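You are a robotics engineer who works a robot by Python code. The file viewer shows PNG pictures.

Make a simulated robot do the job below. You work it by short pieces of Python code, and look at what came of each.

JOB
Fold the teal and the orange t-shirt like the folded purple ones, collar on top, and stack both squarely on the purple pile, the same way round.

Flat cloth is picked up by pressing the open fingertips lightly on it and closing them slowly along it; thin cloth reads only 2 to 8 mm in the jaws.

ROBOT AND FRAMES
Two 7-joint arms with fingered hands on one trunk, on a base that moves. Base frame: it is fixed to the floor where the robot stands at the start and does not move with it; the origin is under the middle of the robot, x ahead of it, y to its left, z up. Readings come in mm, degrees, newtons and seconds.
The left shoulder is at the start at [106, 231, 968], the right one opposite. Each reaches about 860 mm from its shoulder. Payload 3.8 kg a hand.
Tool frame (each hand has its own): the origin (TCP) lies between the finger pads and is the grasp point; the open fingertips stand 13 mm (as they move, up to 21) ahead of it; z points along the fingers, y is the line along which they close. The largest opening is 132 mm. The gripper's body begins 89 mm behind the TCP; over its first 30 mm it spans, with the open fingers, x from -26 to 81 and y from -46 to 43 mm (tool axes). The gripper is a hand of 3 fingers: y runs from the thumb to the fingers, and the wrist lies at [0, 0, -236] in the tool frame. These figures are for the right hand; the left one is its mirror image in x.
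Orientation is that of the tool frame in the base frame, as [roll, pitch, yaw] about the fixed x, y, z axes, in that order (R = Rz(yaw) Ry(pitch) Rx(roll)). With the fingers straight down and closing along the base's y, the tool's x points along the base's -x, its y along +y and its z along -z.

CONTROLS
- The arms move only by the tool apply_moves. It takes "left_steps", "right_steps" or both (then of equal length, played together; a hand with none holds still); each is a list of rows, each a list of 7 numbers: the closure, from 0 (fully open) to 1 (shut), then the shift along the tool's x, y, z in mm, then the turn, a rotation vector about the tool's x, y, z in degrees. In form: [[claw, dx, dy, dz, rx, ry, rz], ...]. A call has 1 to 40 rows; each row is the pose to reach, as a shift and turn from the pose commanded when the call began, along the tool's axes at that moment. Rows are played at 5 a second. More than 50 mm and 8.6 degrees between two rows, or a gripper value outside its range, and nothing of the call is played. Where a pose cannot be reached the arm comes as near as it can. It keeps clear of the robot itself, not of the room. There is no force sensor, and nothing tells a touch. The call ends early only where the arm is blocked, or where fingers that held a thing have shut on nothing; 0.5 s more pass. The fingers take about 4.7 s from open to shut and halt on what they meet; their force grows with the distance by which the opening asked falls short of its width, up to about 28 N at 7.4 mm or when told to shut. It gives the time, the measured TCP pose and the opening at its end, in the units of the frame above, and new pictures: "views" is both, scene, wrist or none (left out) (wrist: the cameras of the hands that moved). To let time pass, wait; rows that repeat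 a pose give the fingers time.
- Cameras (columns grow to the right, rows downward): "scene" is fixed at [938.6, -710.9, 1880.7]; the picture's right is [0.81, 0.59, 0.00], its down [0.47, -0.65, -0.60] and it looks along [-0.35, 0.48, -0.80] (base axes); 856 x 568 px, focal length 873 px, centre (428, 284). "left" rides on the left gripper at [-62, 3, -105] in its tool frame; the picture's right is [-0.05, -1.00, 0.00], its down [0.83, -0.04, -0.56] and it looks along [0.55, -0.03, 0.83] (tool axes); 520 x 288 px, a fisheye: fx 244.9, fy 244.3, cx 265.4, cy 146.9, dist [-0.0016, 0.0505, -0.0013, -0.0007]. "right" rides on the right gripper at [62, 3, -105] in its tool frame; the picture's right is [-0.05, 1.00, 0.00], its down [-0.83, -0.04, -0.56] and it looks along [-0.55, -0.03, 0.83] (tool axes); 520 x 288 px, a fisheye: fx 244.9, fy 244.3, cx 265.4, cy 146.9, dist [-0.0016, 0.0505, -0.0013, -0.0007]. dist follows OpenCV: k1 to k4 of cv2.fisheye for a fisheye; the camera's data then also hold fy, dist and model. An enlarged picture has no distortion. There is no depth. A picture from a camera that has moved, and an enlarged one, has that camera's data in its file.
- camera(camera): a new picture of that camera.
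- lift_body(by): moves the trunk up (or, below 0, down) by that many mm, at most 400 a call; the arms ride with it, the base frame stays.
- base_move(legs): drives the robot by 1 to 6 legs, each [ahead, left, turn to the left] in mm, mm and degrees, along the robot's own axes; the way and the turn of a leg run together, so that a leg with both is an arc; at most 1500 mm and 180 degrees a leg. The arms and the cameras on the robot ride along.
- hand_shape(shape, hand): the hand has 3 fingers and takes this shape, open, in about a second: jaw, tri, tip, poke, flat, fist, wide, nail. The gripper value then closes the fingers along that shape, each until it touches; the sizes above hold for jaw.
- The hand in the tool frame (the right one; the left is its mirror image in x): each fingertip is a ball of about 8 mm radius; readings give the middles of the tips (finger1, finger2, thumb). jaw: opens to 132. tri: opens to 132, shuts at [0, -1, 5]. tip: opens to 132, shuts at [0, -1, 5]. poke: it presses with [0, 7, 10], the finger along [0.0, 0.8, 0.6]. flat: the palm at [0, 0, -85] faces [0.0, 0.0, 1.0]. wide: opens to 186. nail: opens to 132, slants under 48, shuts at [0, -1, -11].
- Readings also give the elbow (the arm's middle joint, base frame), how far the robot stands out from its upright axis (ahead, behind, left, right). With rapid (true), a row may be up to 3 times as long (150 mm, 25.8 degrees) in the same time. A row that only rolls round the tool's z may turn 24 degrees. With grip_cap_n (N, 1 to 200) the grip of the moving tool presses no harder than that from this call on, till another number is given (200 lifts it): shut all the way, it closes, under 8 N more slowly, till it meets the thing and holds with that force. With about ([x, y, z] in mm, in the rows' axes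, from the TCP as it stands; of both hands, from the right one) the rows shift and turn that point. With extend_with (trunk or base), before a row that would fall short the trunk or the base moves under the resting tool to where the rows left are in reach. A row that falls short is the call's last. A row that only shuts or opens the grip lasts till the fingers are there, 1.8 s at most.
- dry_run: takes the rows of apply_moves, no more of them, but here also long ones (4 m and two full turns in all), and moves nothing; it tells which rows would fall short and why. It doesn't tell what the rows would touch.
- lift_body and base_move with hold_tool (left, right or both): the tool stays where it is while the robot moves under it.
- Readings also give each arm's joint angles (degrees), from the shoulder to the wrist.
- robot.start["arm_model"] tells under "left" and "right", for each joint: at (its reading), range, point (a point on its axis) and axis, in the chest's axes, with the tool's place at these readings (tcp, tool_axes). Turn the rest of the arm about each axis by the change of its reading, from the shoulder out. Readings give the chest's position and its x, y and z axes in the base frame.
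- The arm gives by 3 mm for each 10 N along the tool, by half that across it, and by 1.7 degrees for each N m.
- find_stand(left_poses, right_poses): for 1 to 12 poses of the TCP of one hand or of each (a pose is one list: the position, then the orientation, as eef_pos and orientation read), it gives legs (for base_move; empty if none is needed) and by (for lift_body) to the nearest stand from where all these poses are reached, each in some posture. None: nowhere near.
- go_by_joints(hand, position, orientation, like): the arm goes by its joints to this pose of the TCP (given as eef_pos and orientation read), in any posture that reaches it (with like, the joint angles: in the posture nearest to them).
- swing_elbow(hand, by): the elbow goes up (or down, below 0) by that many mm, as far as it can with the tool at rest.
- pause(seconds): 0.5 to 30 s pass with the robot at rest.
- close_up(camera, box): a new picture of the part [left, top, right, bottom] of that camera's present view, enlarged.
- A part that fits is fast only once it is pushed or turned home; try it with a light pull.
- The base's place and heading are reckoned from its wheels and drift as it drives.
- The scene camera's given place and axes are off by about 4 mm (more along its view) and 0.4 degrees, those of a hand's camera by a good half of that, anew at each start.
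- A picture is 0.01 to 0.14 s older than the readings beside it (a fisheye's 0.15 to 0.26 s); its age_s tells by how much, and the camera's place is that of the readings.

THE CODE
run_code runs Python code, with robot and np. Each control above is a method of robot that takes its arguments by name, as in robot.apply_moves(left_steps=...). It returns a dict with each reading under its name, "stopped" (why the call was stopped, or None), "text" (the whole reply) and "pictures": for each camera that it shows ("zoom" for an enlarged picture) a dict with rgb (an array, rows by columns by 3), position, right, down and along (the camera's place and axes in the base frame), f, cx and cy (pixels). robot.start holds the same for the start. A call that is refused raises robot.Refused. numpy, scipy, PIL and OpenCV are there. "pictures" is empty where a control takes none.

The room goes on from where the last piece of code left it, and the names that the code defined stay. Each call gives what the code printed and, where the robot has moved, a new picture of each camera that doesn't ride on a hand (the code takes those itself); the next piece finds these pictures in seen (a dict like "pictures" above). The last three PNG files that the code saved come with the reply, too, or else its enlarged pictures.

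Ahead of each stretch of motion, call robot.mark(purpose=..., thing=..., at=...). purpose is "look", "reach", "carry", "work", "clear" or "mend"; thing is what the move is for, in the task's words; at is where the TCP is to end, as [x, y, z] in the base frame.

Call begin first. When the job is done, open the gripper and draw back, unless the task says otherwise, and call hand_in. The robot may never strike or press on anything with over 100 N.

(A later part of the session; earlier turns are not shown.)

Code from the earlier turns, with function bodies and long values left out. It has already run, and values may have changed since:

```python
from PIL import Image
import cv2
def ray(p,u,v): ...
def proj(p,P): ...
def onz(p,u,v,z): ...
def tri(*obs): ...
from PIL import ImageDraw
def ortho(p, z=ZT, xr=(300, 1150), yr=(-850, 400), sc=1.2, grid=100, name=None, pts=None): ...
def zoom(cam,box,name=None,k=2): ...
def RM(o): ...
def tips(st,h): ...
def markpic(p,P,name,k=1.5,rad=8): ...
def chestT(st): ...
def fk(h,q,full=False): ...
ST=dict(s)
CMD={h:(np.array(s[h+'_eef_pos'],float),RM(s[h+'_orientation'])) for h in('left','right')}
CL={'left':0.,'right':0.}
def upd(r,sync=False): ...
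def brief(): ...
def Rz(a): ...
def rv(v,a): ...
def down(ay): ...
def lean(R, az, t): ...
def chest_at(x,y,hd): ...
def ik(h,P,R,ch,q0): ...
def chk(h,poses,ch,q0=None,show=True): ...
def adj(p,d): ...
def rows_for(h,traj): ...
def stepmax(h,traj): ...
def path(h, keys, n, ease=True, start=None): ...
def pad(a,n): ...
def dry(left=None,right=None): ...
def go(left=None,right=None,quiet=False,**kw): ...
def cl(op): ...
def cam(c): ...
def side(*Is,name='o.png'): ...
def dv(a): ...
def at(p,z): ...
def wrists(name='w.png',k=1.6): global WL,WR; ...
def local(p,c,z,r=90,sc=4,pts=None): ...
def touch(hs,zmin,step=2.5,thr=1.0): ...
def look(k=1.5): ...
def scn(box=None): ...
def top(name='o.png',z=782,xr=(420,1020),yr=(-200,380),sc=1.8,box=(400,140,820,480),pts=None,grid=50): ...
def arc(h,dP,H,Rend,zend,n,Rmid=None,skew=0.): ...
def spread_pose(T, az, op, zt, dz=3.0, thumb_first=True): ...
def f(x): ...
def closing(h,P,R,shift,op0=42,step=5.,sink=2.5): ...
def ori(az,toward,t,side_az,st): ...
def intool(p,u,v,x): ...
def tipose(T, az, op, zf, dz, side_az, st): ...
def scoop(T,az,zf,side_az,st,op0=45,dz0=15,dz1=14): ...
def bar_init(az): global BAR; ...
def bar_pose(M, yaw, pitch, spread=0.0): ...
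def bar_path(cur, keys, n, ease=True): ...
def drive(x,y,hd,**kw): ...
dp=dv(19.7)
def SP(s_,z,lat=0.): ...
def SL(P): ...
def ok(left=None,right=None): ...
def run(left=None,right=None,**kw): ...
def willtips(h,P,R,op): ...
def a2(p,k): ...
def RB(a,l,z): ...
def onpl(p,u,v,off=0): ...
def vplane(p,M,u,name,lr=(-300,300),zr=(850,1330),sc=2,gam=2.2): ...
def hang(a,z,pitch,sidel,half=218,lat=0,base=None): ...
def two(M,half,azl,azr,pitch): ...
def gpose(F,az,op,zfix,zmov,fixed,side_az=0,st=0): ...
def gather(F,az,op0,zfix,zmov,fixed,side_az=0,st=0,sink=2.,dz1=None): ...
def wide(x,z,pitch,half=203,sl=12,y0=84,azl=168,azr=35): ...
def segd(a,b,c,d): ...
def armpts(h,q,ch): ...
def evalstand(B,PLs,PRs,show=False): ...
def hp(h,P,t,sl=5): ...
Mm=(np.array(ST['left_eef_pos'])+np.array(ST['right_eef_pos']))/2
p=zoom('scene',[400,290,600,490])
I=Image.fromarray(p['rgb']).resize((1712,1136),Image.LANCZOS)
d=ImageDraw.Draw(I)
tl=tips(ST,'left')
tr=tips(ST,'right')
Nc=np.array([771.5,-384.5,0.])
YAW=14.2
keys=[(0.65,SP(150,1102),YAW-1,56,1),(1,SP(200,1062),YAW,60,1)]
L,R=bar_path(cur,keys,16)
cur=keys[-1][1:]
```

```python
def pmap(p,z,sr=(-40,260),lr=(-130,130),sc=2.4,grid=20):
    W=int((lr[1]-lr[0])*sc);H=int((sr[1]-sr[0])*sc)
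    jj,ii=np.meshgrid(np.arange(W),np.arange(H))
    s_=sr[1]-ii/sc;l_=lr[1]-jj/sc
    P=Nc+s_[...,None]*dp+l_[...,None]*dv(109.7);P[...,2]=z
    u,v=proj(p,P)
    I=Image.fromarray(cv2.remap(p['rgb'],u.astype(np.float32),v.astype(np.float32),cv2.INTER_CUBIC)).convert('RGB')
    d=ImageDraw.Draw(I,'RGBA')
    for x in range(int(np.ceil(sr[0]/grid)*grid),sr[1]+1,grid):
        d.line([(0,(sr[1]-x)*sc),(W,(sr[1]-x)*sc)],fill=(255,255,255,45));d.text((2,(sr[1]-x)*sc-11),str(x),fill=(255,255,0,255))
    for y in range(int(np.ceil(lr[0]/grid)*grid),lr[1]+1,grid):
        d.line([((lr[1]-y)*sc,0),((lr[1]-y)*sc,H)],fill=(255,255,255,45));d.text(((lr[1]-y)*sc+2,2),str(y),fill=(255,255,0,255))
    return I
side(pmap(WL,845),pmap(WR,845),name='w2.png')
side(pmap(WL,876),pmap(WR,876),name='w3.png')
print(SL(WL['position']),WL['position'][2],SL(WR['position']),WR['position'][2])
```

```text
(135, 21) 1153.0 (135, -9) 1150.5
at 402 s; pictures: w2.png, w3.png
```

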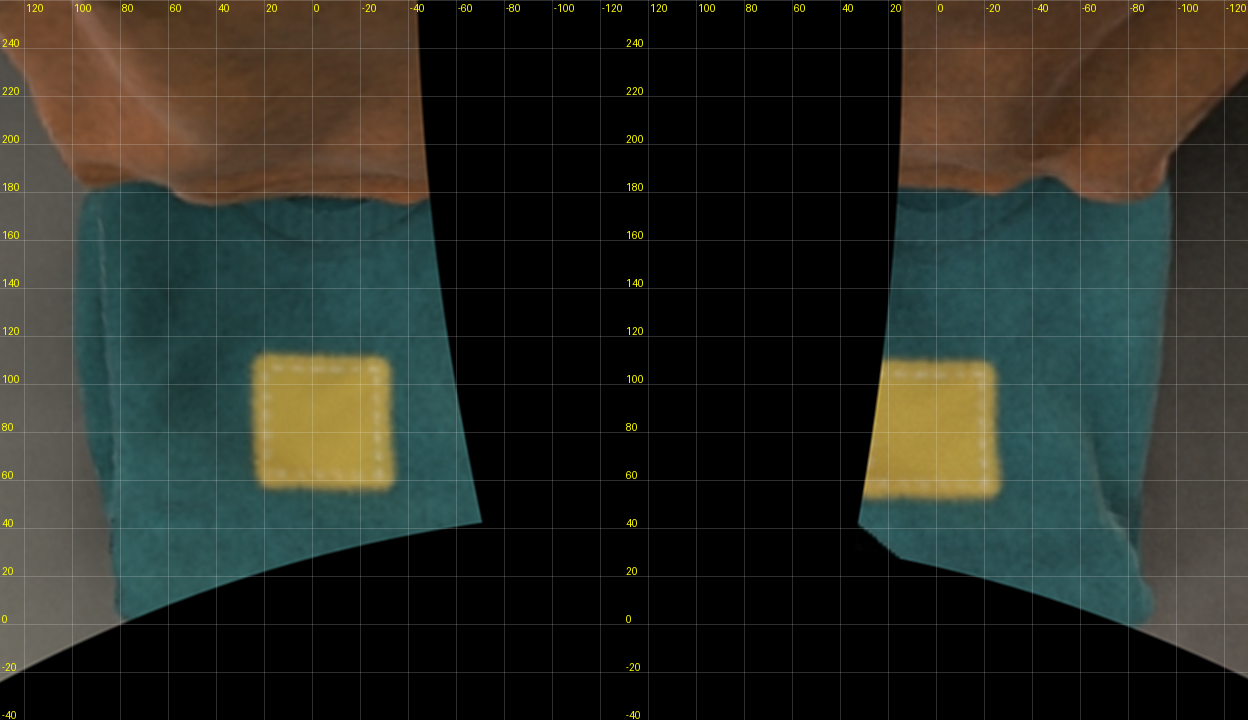

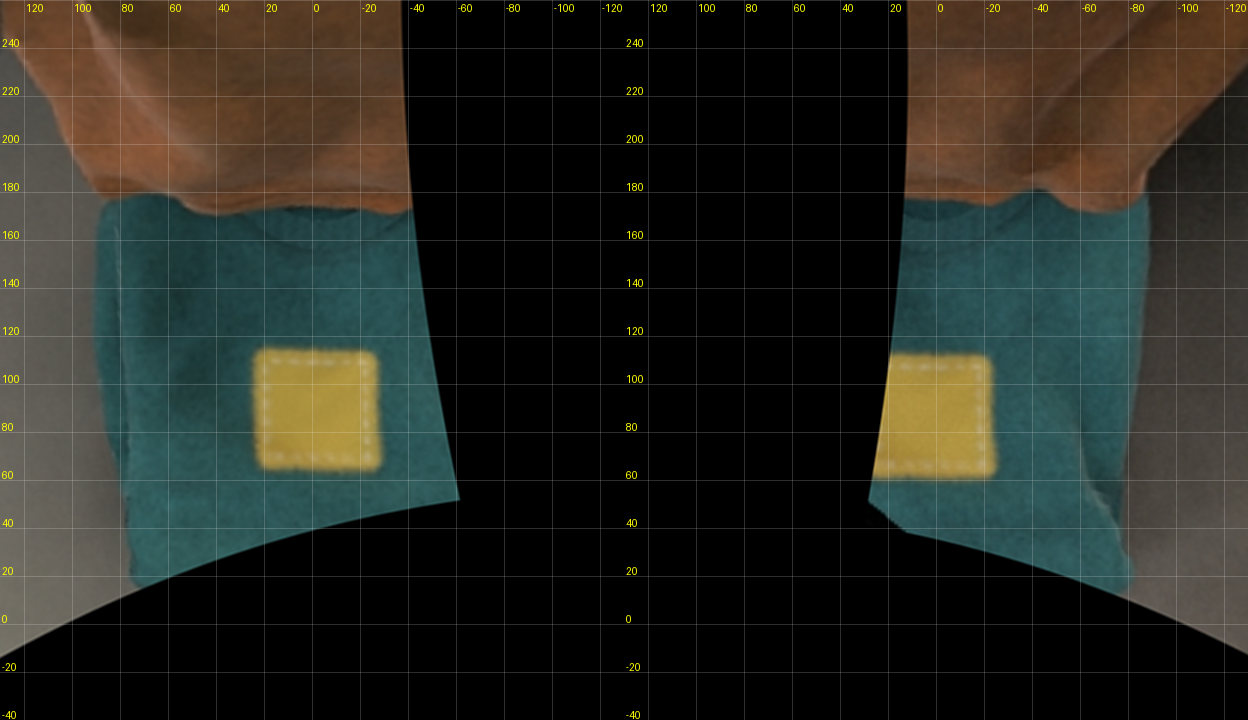

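```python
keys=[(0.10,SP(213,1040,-1),YAW,61,1),(0.20,SP(206,1018,-1),YAW,62,1),(0.36,SP(167,992,-1),YAW,62,1),(0.58,SP(111,953,-1),YAW,62,1),(0.78,SP(58,919,-1),YAW,63,1),(0.92,SP(33,880,-1),YAW,63,1),(1,SP(22,871,-1),YAW,64,1)]
L,R=bar_path(cur,keys,30)
run(L,R);cur=keys[-1][1:]
wrists()
ps=zoom('scene',[430,380,740,568],'z.png')
side(pmap(WL,868),pmap(WR,868),pmap(ps,868),name='w2.png')
```

```text
left [770.0, -316.7, 869.6] err [-0.3 -0.3  0.2] ori [139.7, 7.3, 103.9] open 9.5 q [116.2, 40.4, -81.8, 114.2, -130.3, 86.8, -70.8] tips [[-11.9, 11.6, 5.4], [11.2, 12.6, 4.8], [-0.1, -5.4, 0.3]]
right [815.1, -439.6, 872.8] err [0.3 0.  0.2] ori [140.1, 0.7, 117.0] open 10.8 q [120.8, 76.2, -96.2, 126.0, 53.1, -56.0, 76.1] tips [[12.0, 11.5, 4.1], [-12.6, 11.0, 3.9], [0.2, -7.3, 0.1]]
t 408.9 stopped None base [226.8, -393.0, 10.5] chest [272.1, -387.1, 1064.2] [0.8704, 0.1603, -0.4654]
at 411 s; pictures: scene, w.png, z.png, w2.png
```

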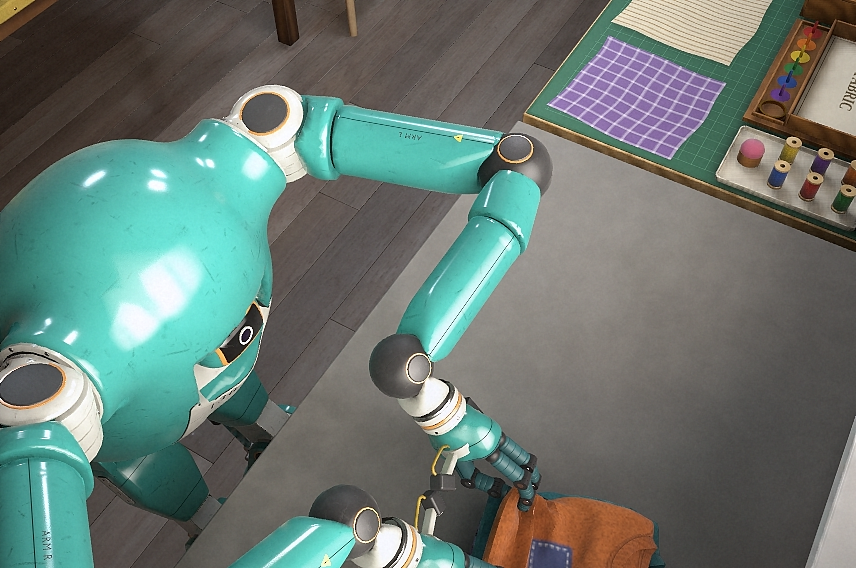

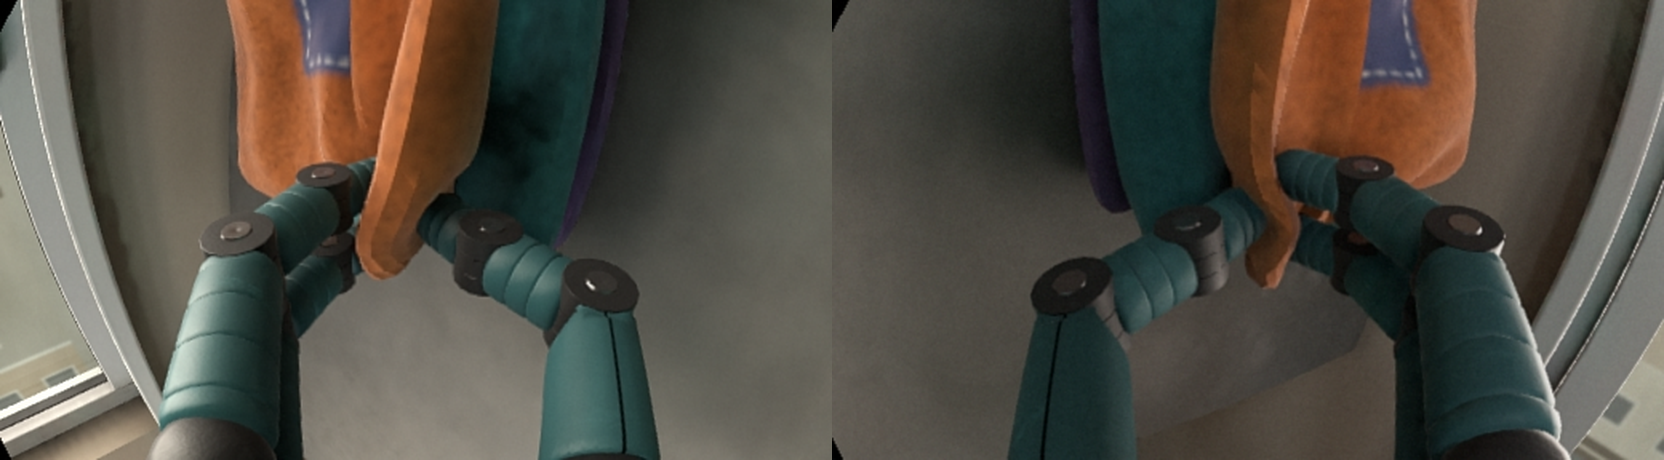

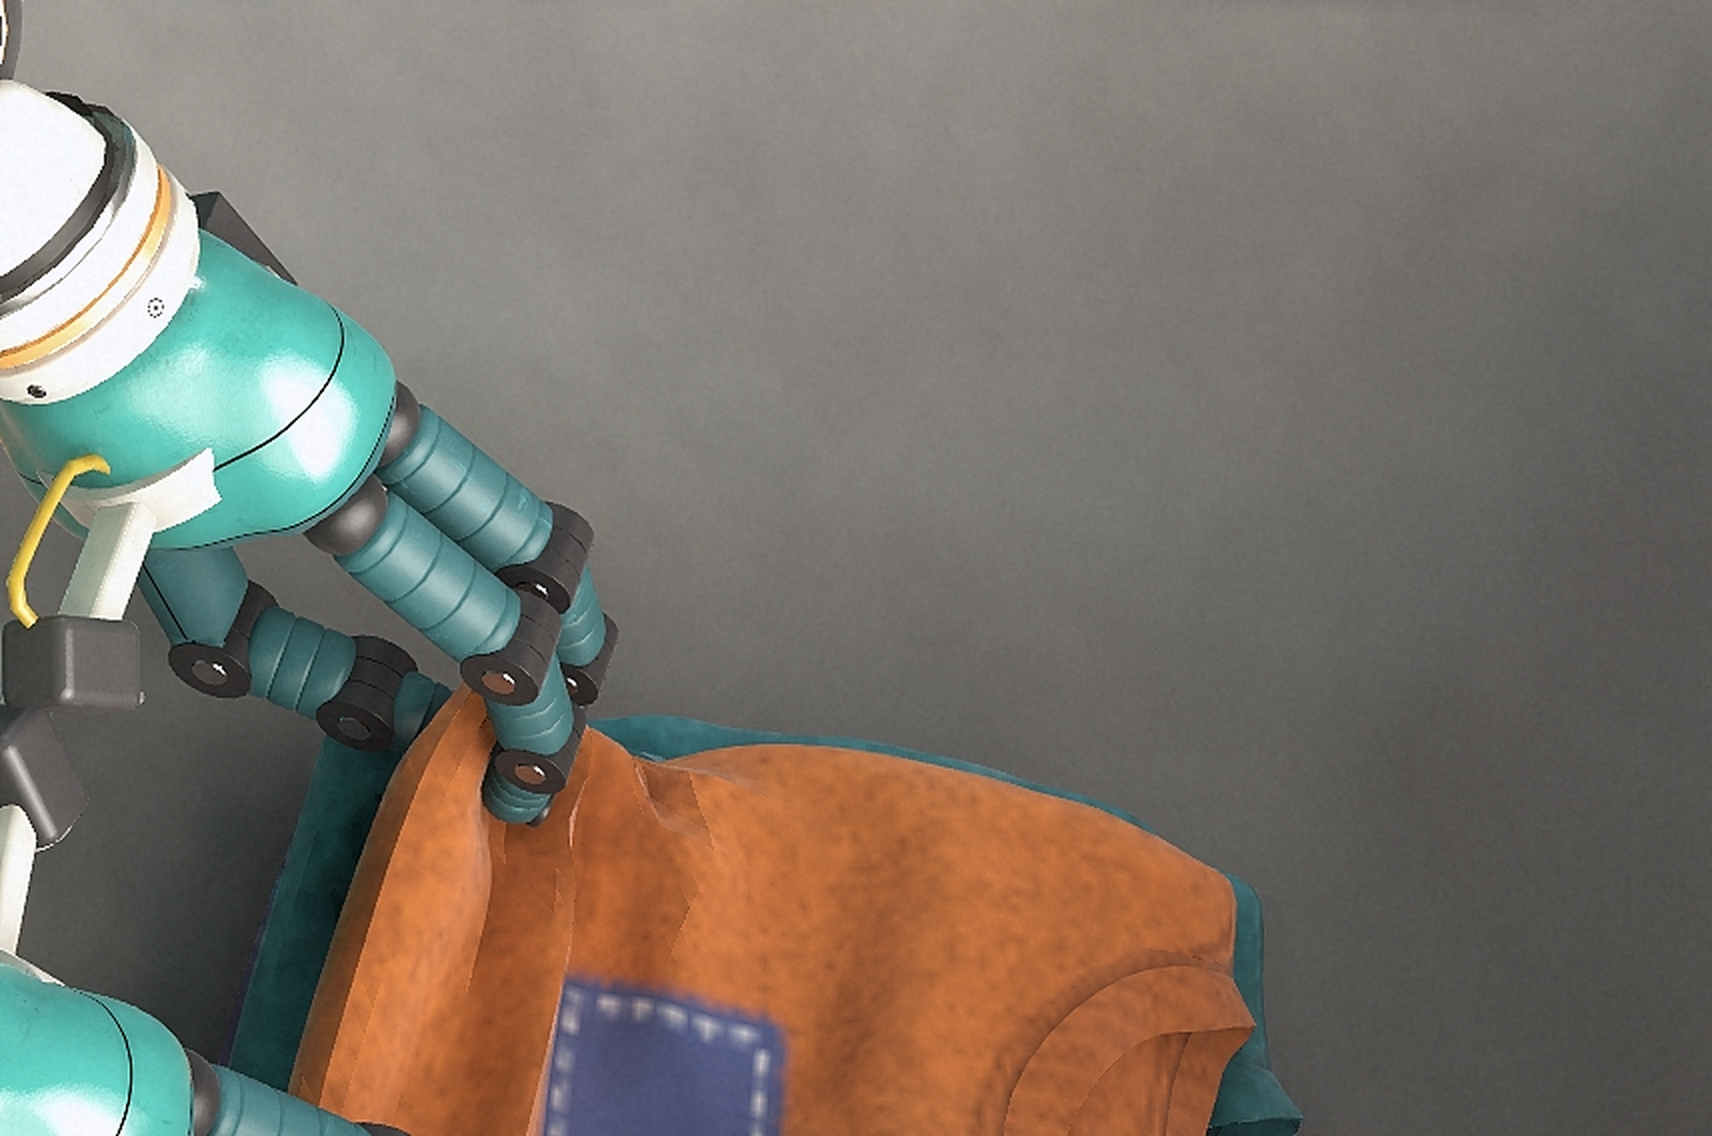

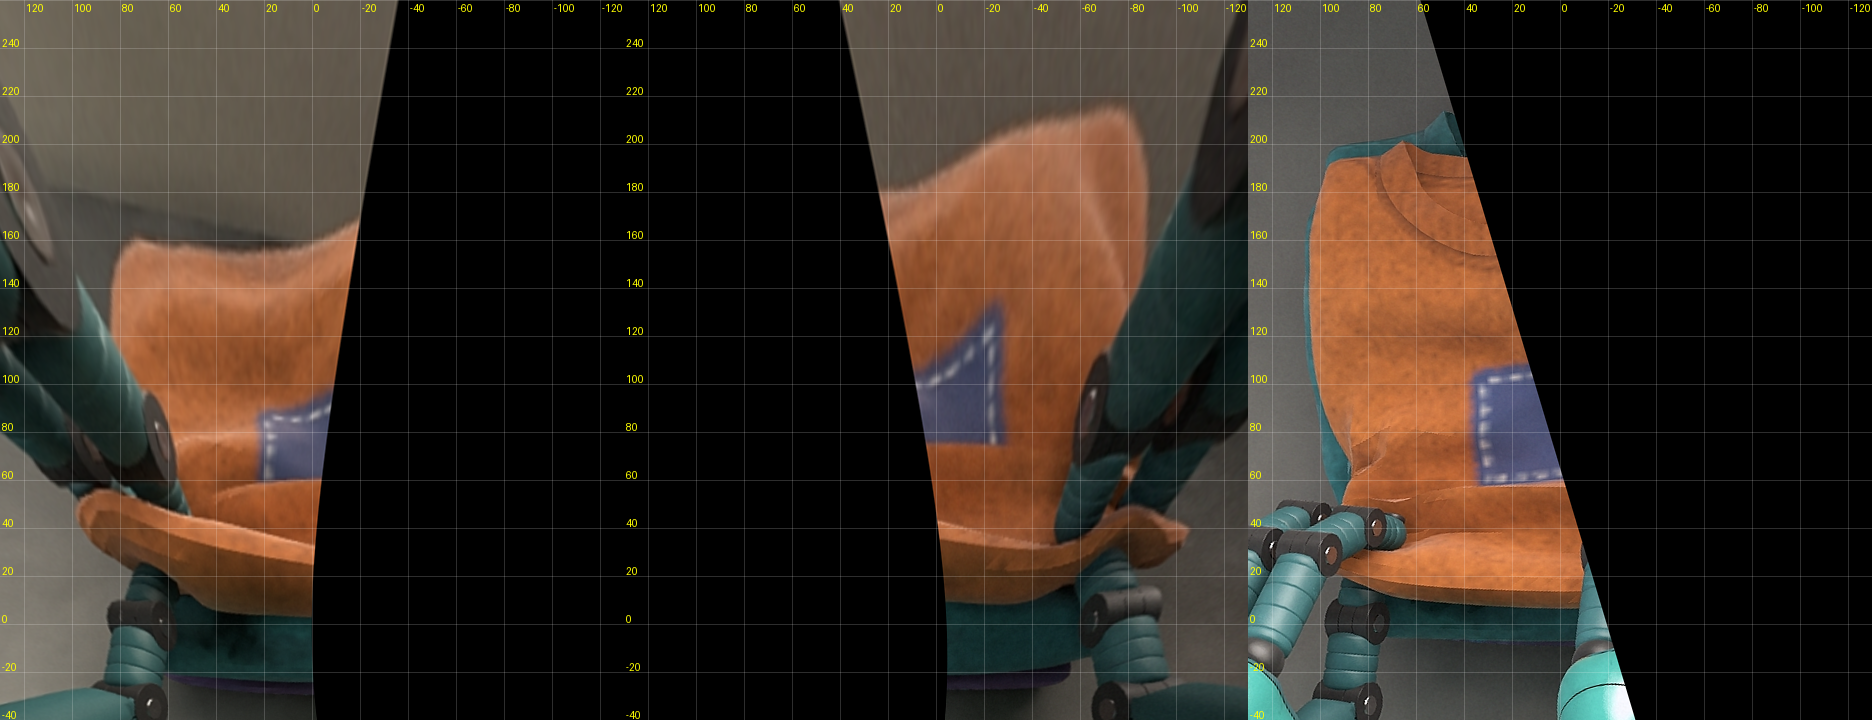

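```python
robot.mark(purpose='clear',thing='orange t-shirt on the pile',at=[float(v) for v in SP(-55,962)])
for h in CL: CL[h]=cl(9)
cur=(cur[0],cur[1],cur[2],cl(9))
keys=[(0.36,SP(5,879,-1),YAW,62,cl(36)),(0.62,SP(-30,896,-1),YAW,58,cl(40)),(1,SP(-55,962,-1),YAW,50,cl(40))]
L,R=bar_path(cur,keys,14)
for a in L: print(SL(a[0]),a[0][2].round(),round(132*(1-a[2])),end=' | ')
run(L,R);cur=keys[-1][1:]
wrists()
ps=zoom('scene',[430,380,740,568],'z.png')
side(pmap(WL,868),pmap(WR,868),pmap(ps,868),name='w2.png')
```

```text
(21, 64) 870.0 14 | (20, 64) 870.0 20 | (17, 64) 872.0 25 | (13, 64) 874.0 30 | (7, 64) 876.0 36 | (0, 64) 879.0 37 | (-14, 64) 885.0 38 | (-27, 64) 892.0 39 | (-35, 64) 900.0 40 | (-42, 64) 912.0 40 | (-47, 64) 925.0 40 | (-51, 64) 938.0 40 | (-54, 64) 950.0 40 | (-55, 64) 960.0 40 | left [697.0, -342.4, 961.4] err [-0.8 -0.   1. ] ori [153.5, 8.3, 105.6] open 39.8 q [124.5, 41.6, -68.3, 116.2, -103.1, 94.4, -71.6] tips [[-11.7, 28.1, 5.2], [13.0, 27.4, 5.5], [-0.3, -28.3, 3.7]]
right [742.7, -465.4, 963.5] err [ 0.4  0.2 -0.1] ori [153.9, -0.7, 117.2] open 37.9 q [137.2, 83.1, -92.2, 129.0, 89.5, -68.5, 60.9] tips [[12.1, 26.8, 6.1], [-12.0, 27.0, 4.8], [-0.7, -29.1, 3.8]]
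t 415.1 stopped None base [226.8, -393.0, 10.5] chest [272.0, -387.1, 1065.4] [0.8712, 0.1605, -0.4639]
at 415 s; pictures: scene, w.png, z.png, w2.png
```

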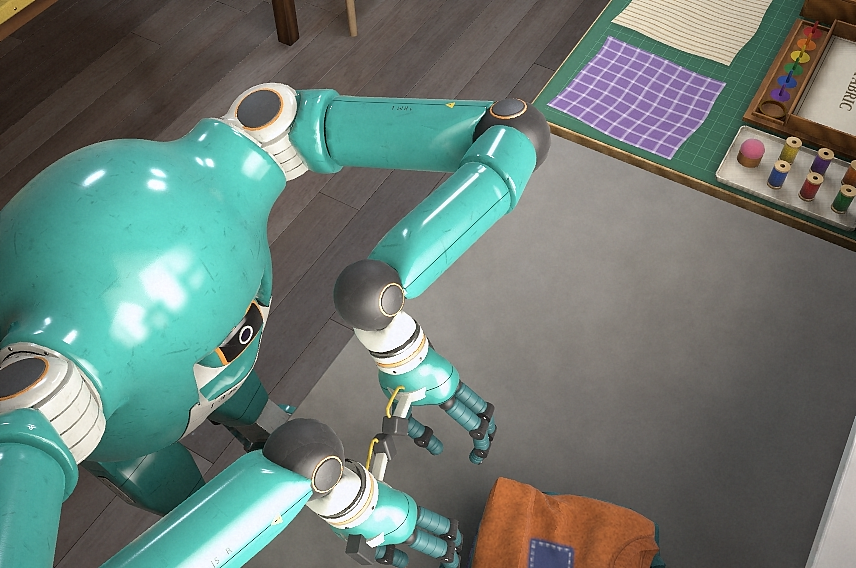

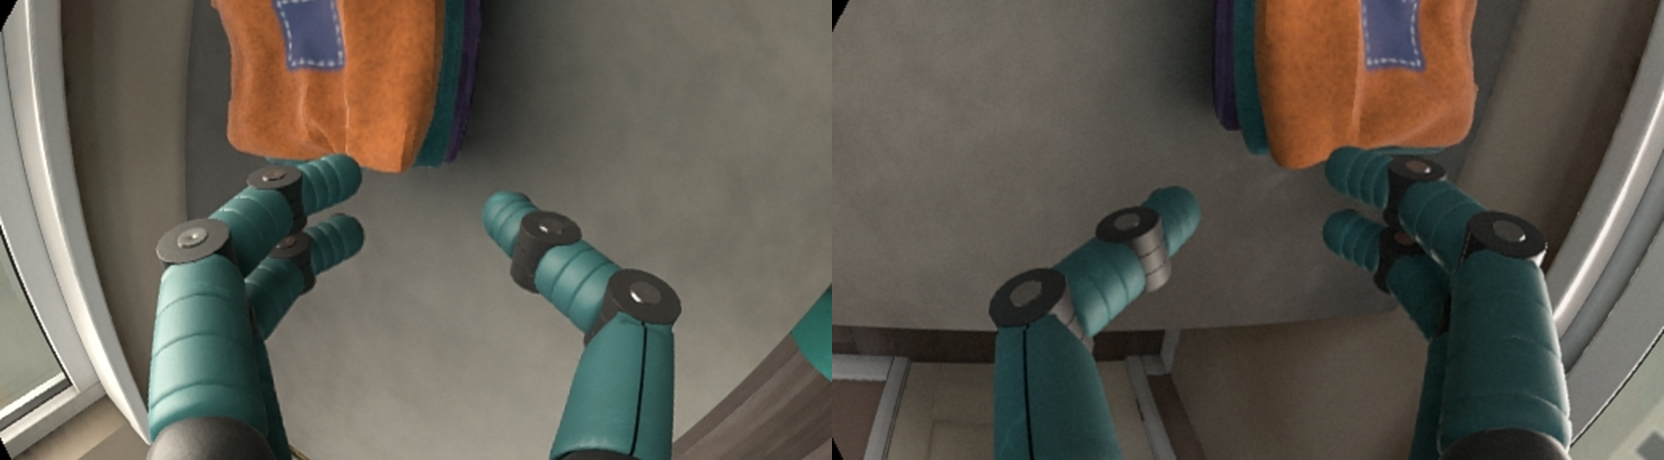

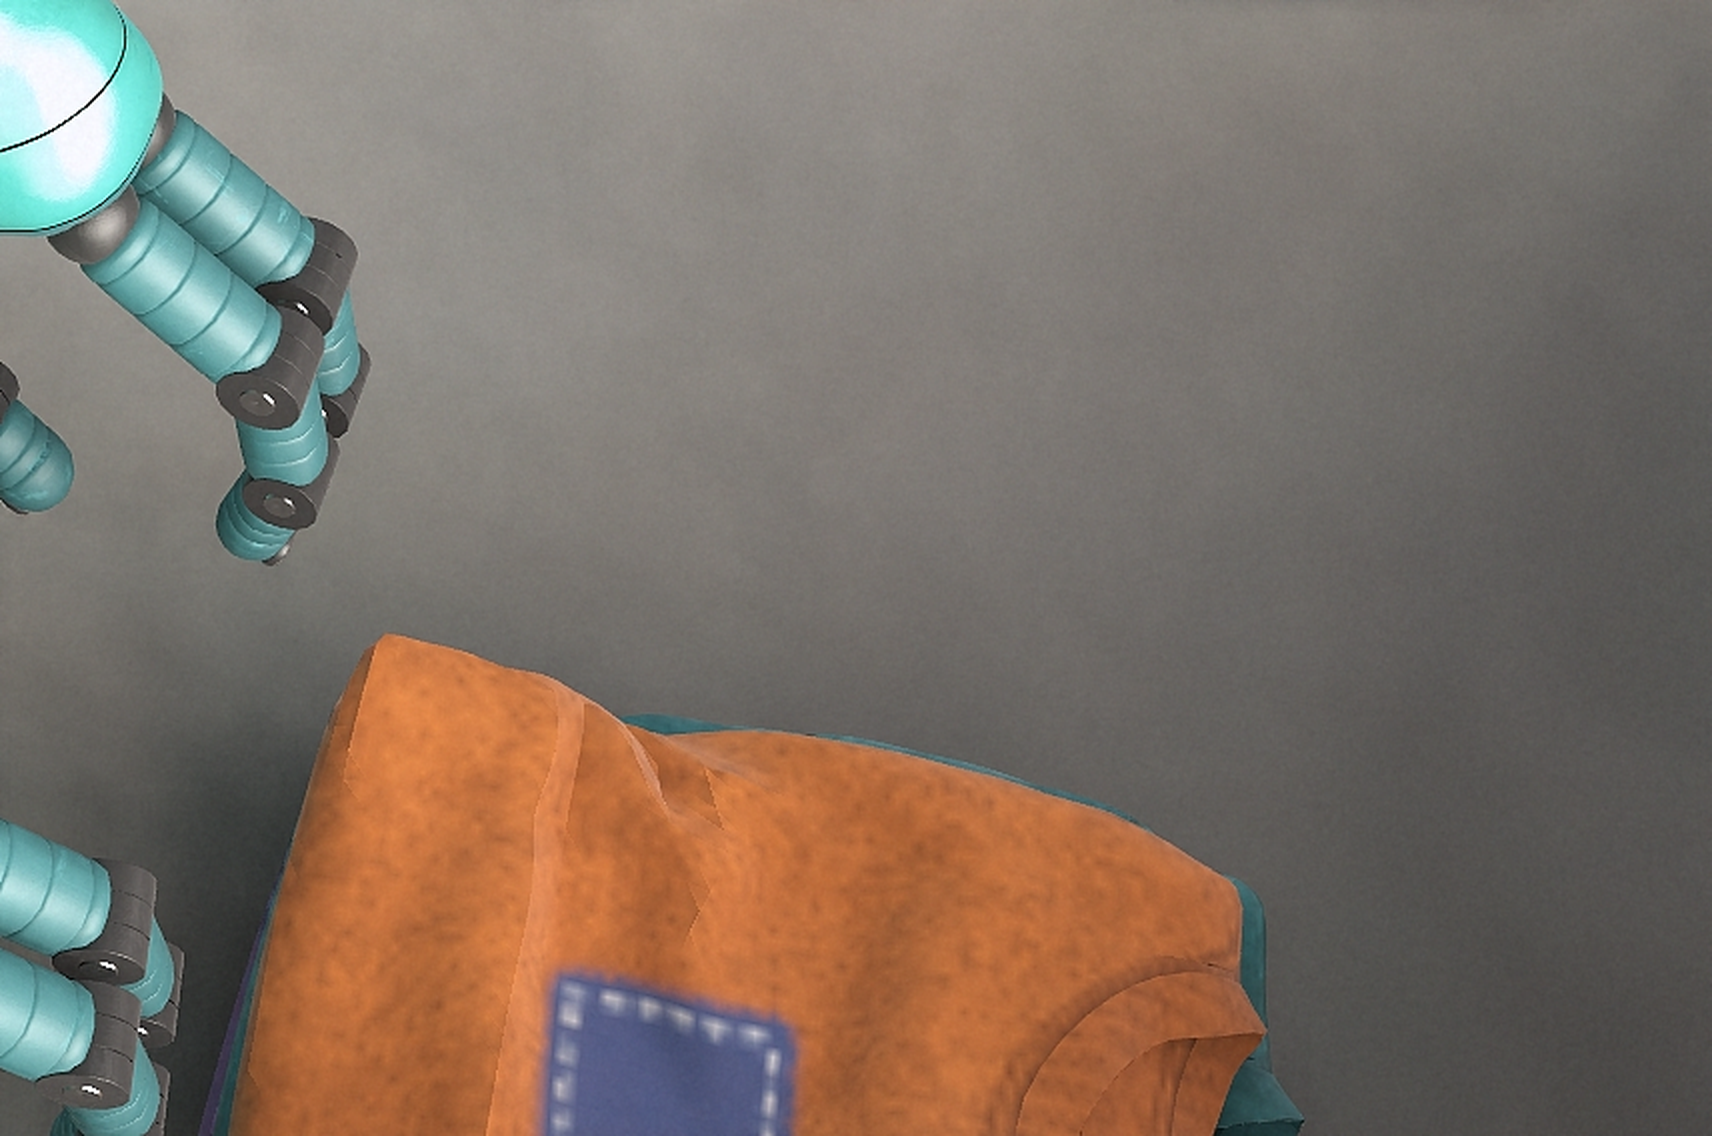

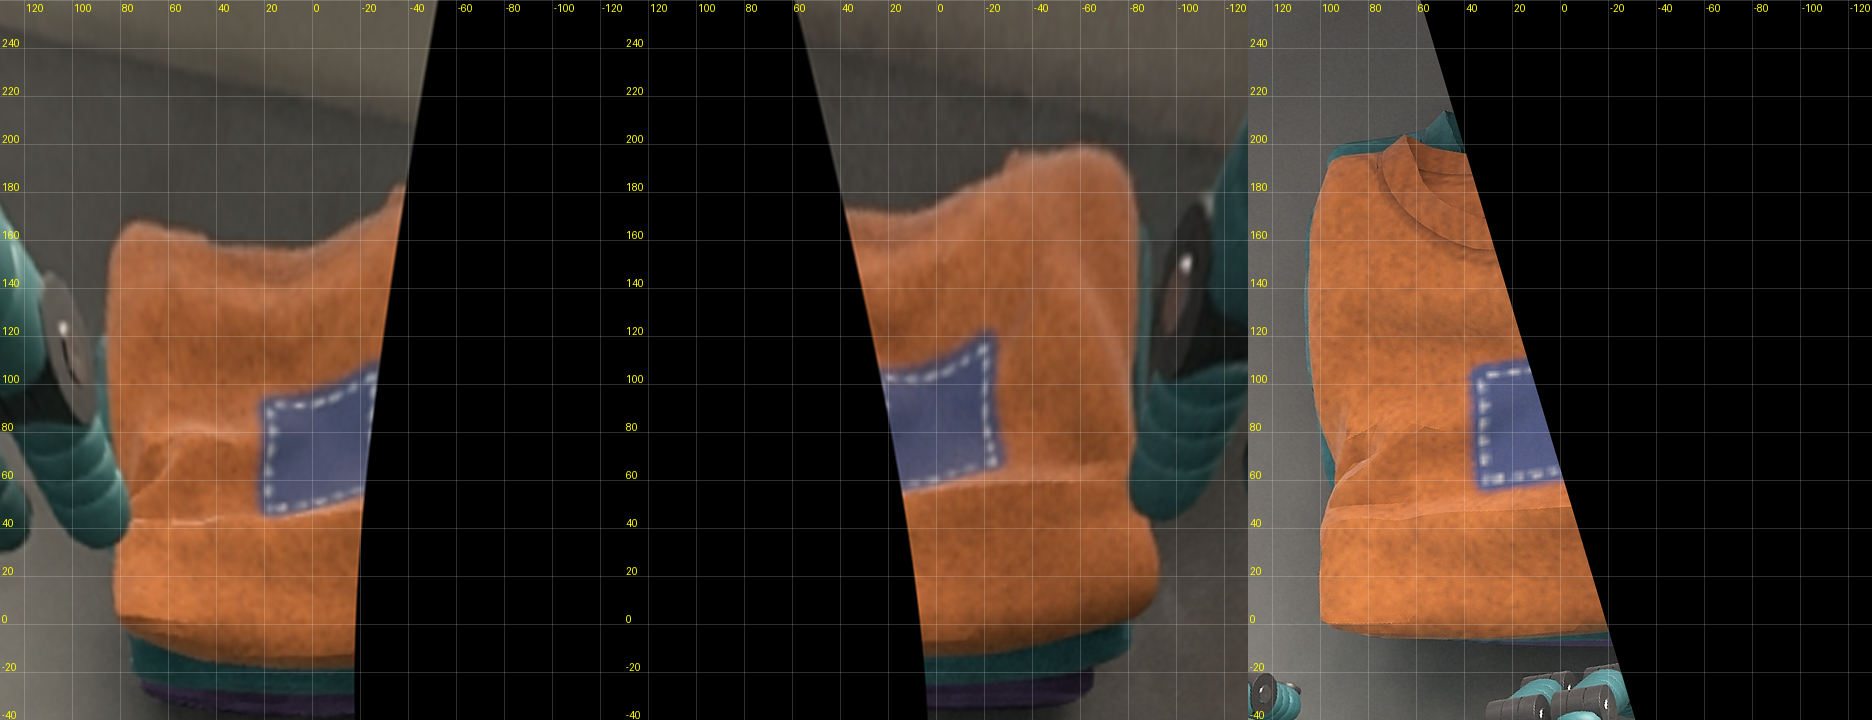

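```python
robot.mark(purpose='clear',thing='the finished pile',at=[float(v) for v in SP(-65,1130)])
o=bar_pose(SP(-65,1130,0),YAW,52,spread=24)
L=path('left',[(1,)+o['left']+(0.,)],16);R=path('right',[(1,)+o['right']+(0.,)],16)
run(L,R)
wrists()
ps=zoom('scene',[430,380,740,568])
side(pmap(WL,866),pmap(WR,866),pmap(ps,866),name='w2.png')
a=zoom('left',[60,0,300,160]);b=zoom('right',[220,0,460,160])
side(*[Image.fromarray(p['rgb']).resize((int(p['rgb'].shape[1]*1.7),int(p['rgb'].shape[0]*1.7)),Image.LANCZOS) for p in(a,b)],name='w3.png')
```

```text
left [683.3, -333.0, 1128.8] err [-0.7  0.5  0.7] ori [151.9, 8.2, 105.3] open 131.9 q [144.2, 45.9, -63.5, 103.8, -84.6, 100.9, -81.5] tips [[-11.8, 74.1, 4.3], [12.6, 73.9, 4.9], [0.3, -75.3, 4.4]]
right [736.1, -479.1, 1131.2] err [-0.5  0.2 -0.7] ori [152.3, -0.5, 116.9] open 131.2 q [152.4, 83.2, -82.4, 113.5, 108.3, -86.9, 49.1] tips [[12.4, 74.8, 5.1], [-11.9, 74.0, 5.0], [0.0, -75.3, 4.0]]
t 418.8 stopped None base [226.8, -393.0, 10.5] chest [272.2, -387.3, 1064.3] [0.8705, 0.1604, -0.4653]
at 419 s; pictures: scene, w.png, w2.png, w3.png
```

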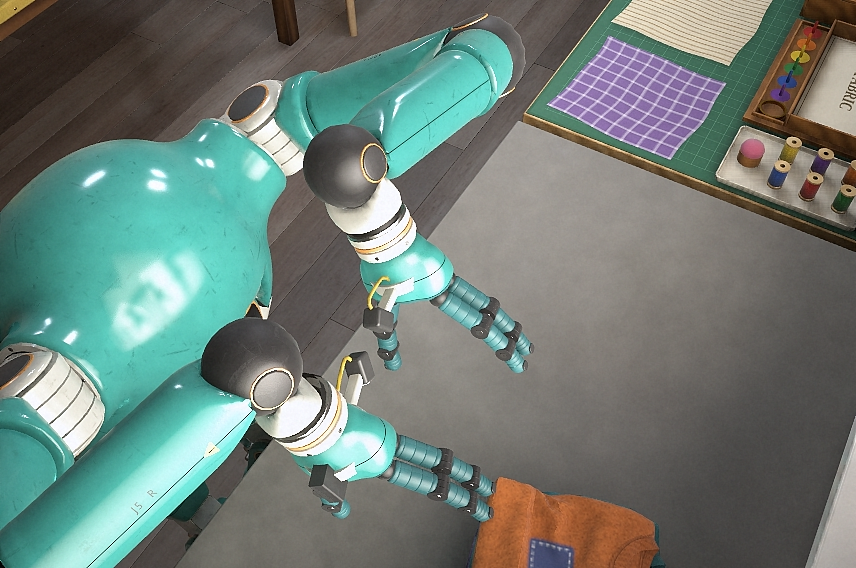

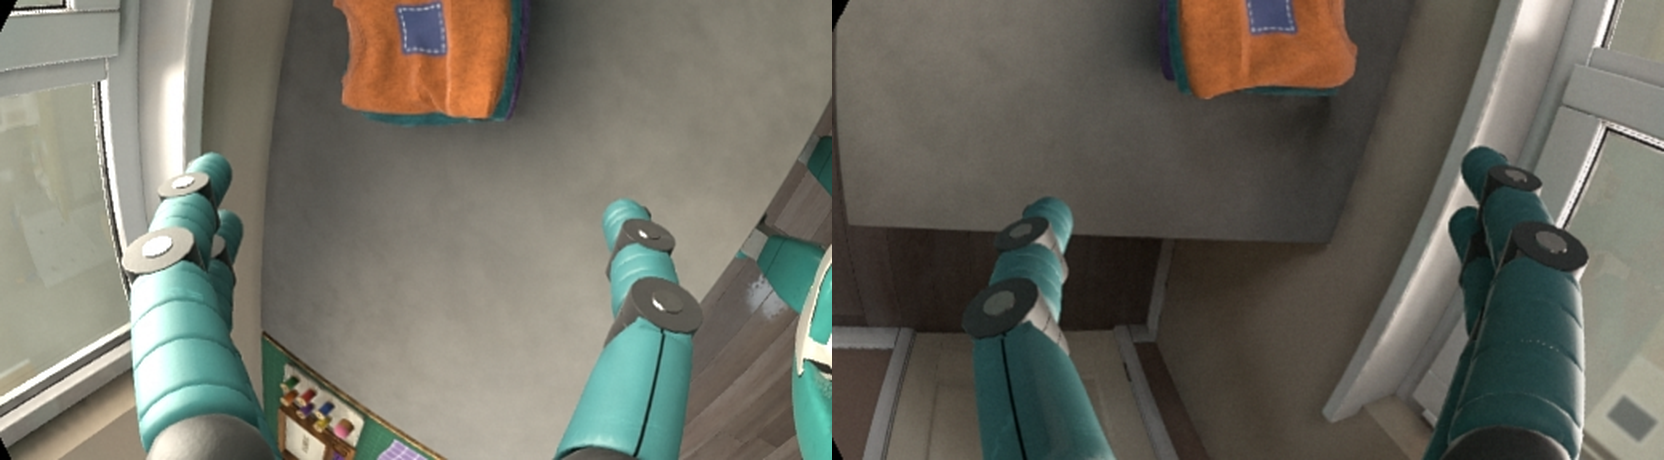

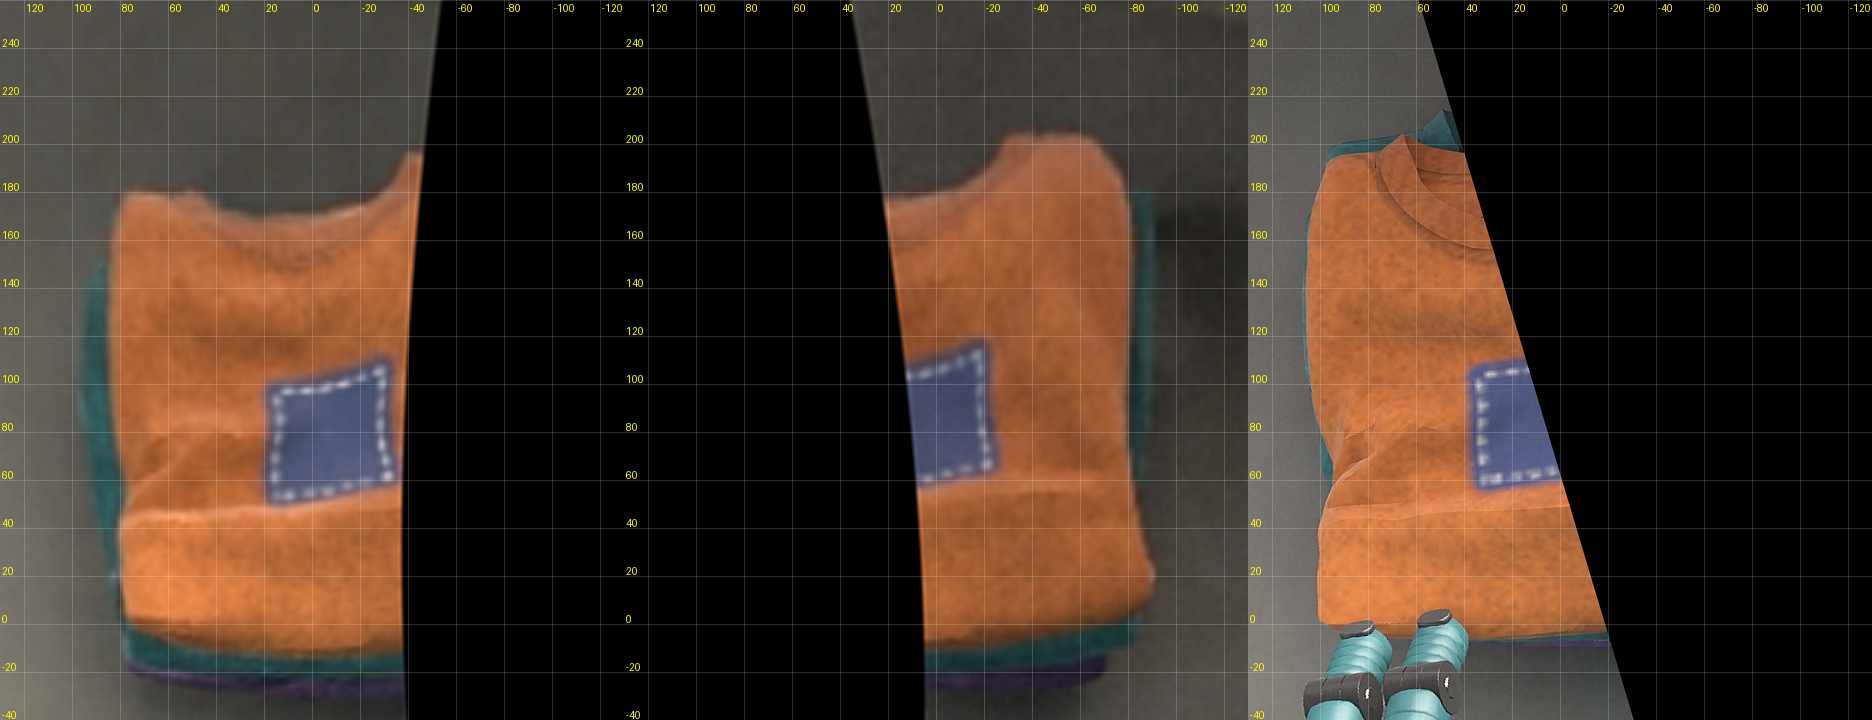

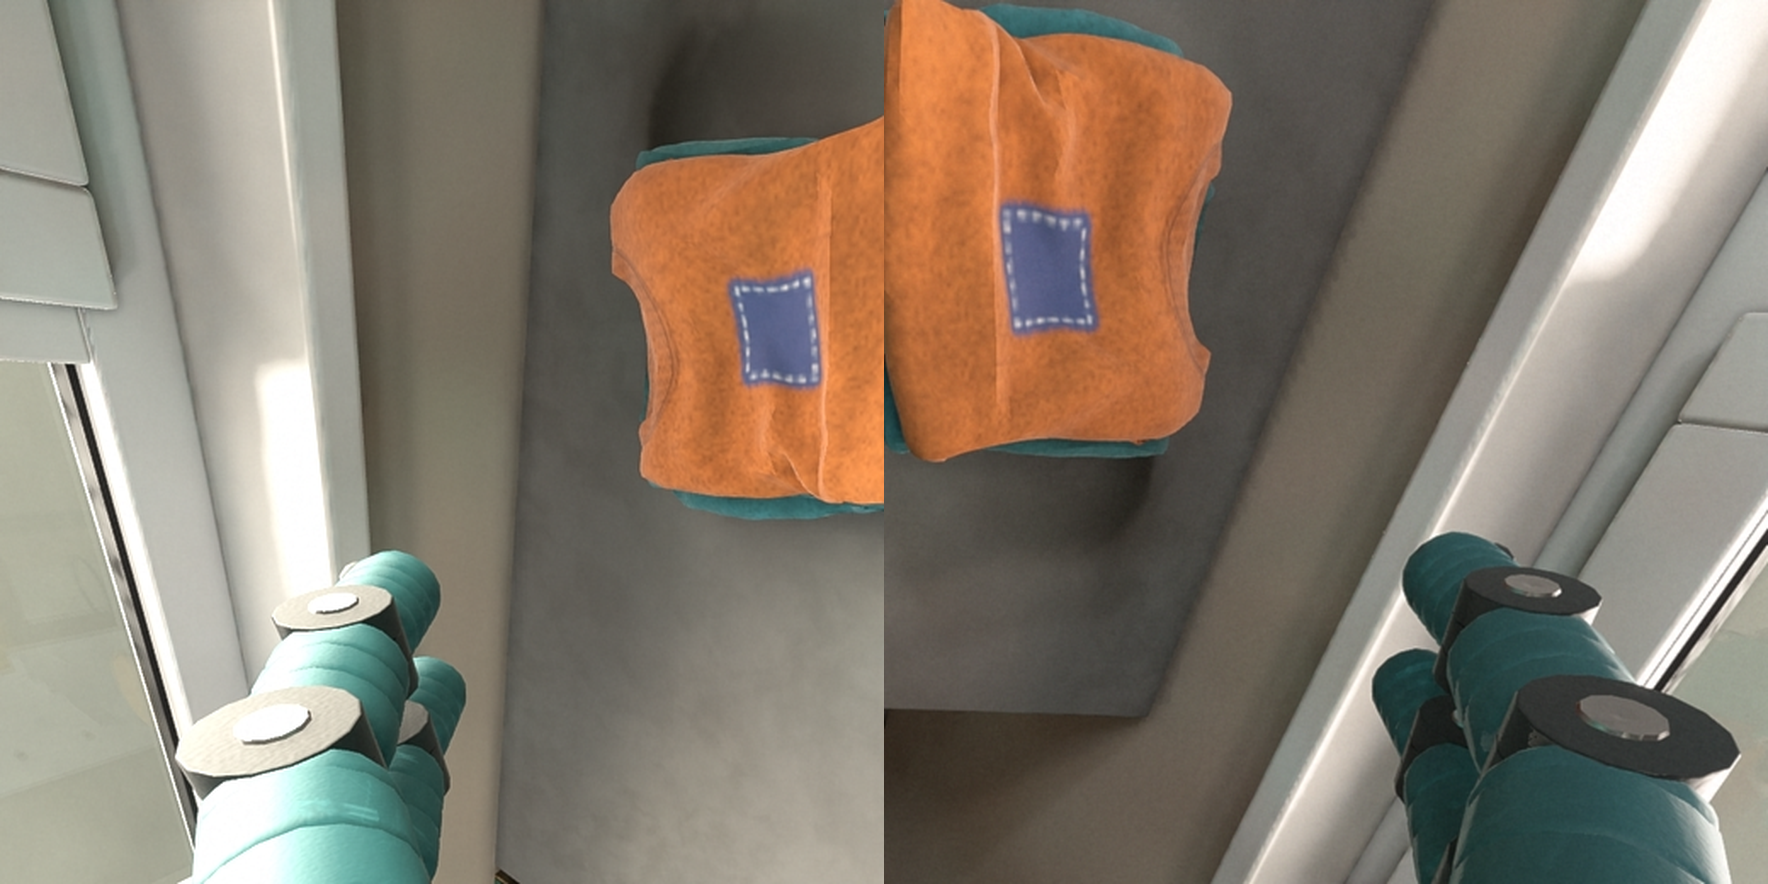

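```python
a=zoom('left',[190,0,350,90]);b=zoom('right',[185,0,345,90])
side(*[Image.fromarray(p['rgb']).resize((int(p['rgb'].shape[1]*1.7),int(p['rgb'].shape[0]*1.7)),Image.LANCZOS) for p in(a,b)],name='w3.png')
a2=zoom('left',[160,0,380,60]);b2=zoom('right',[155,0,375,60])
side(pmap(a2,866),pmap(b2,866),name='w2.png')
print(a['rgb'].shape,a2['rgb'].shape)
side(*[Image.fromarray(p['rgb']).resize((int(p['rgb'].shape[1]*1.7),int(p['rgb'].shape[0]*1.7)),Image.LANCZOS) for p in(a2,b2)],name='w4.png')
```

```text
(520, 520, 3) (520, 520, 3)
at 419 s; pictures: w3.png, w2.png, w4.png
```

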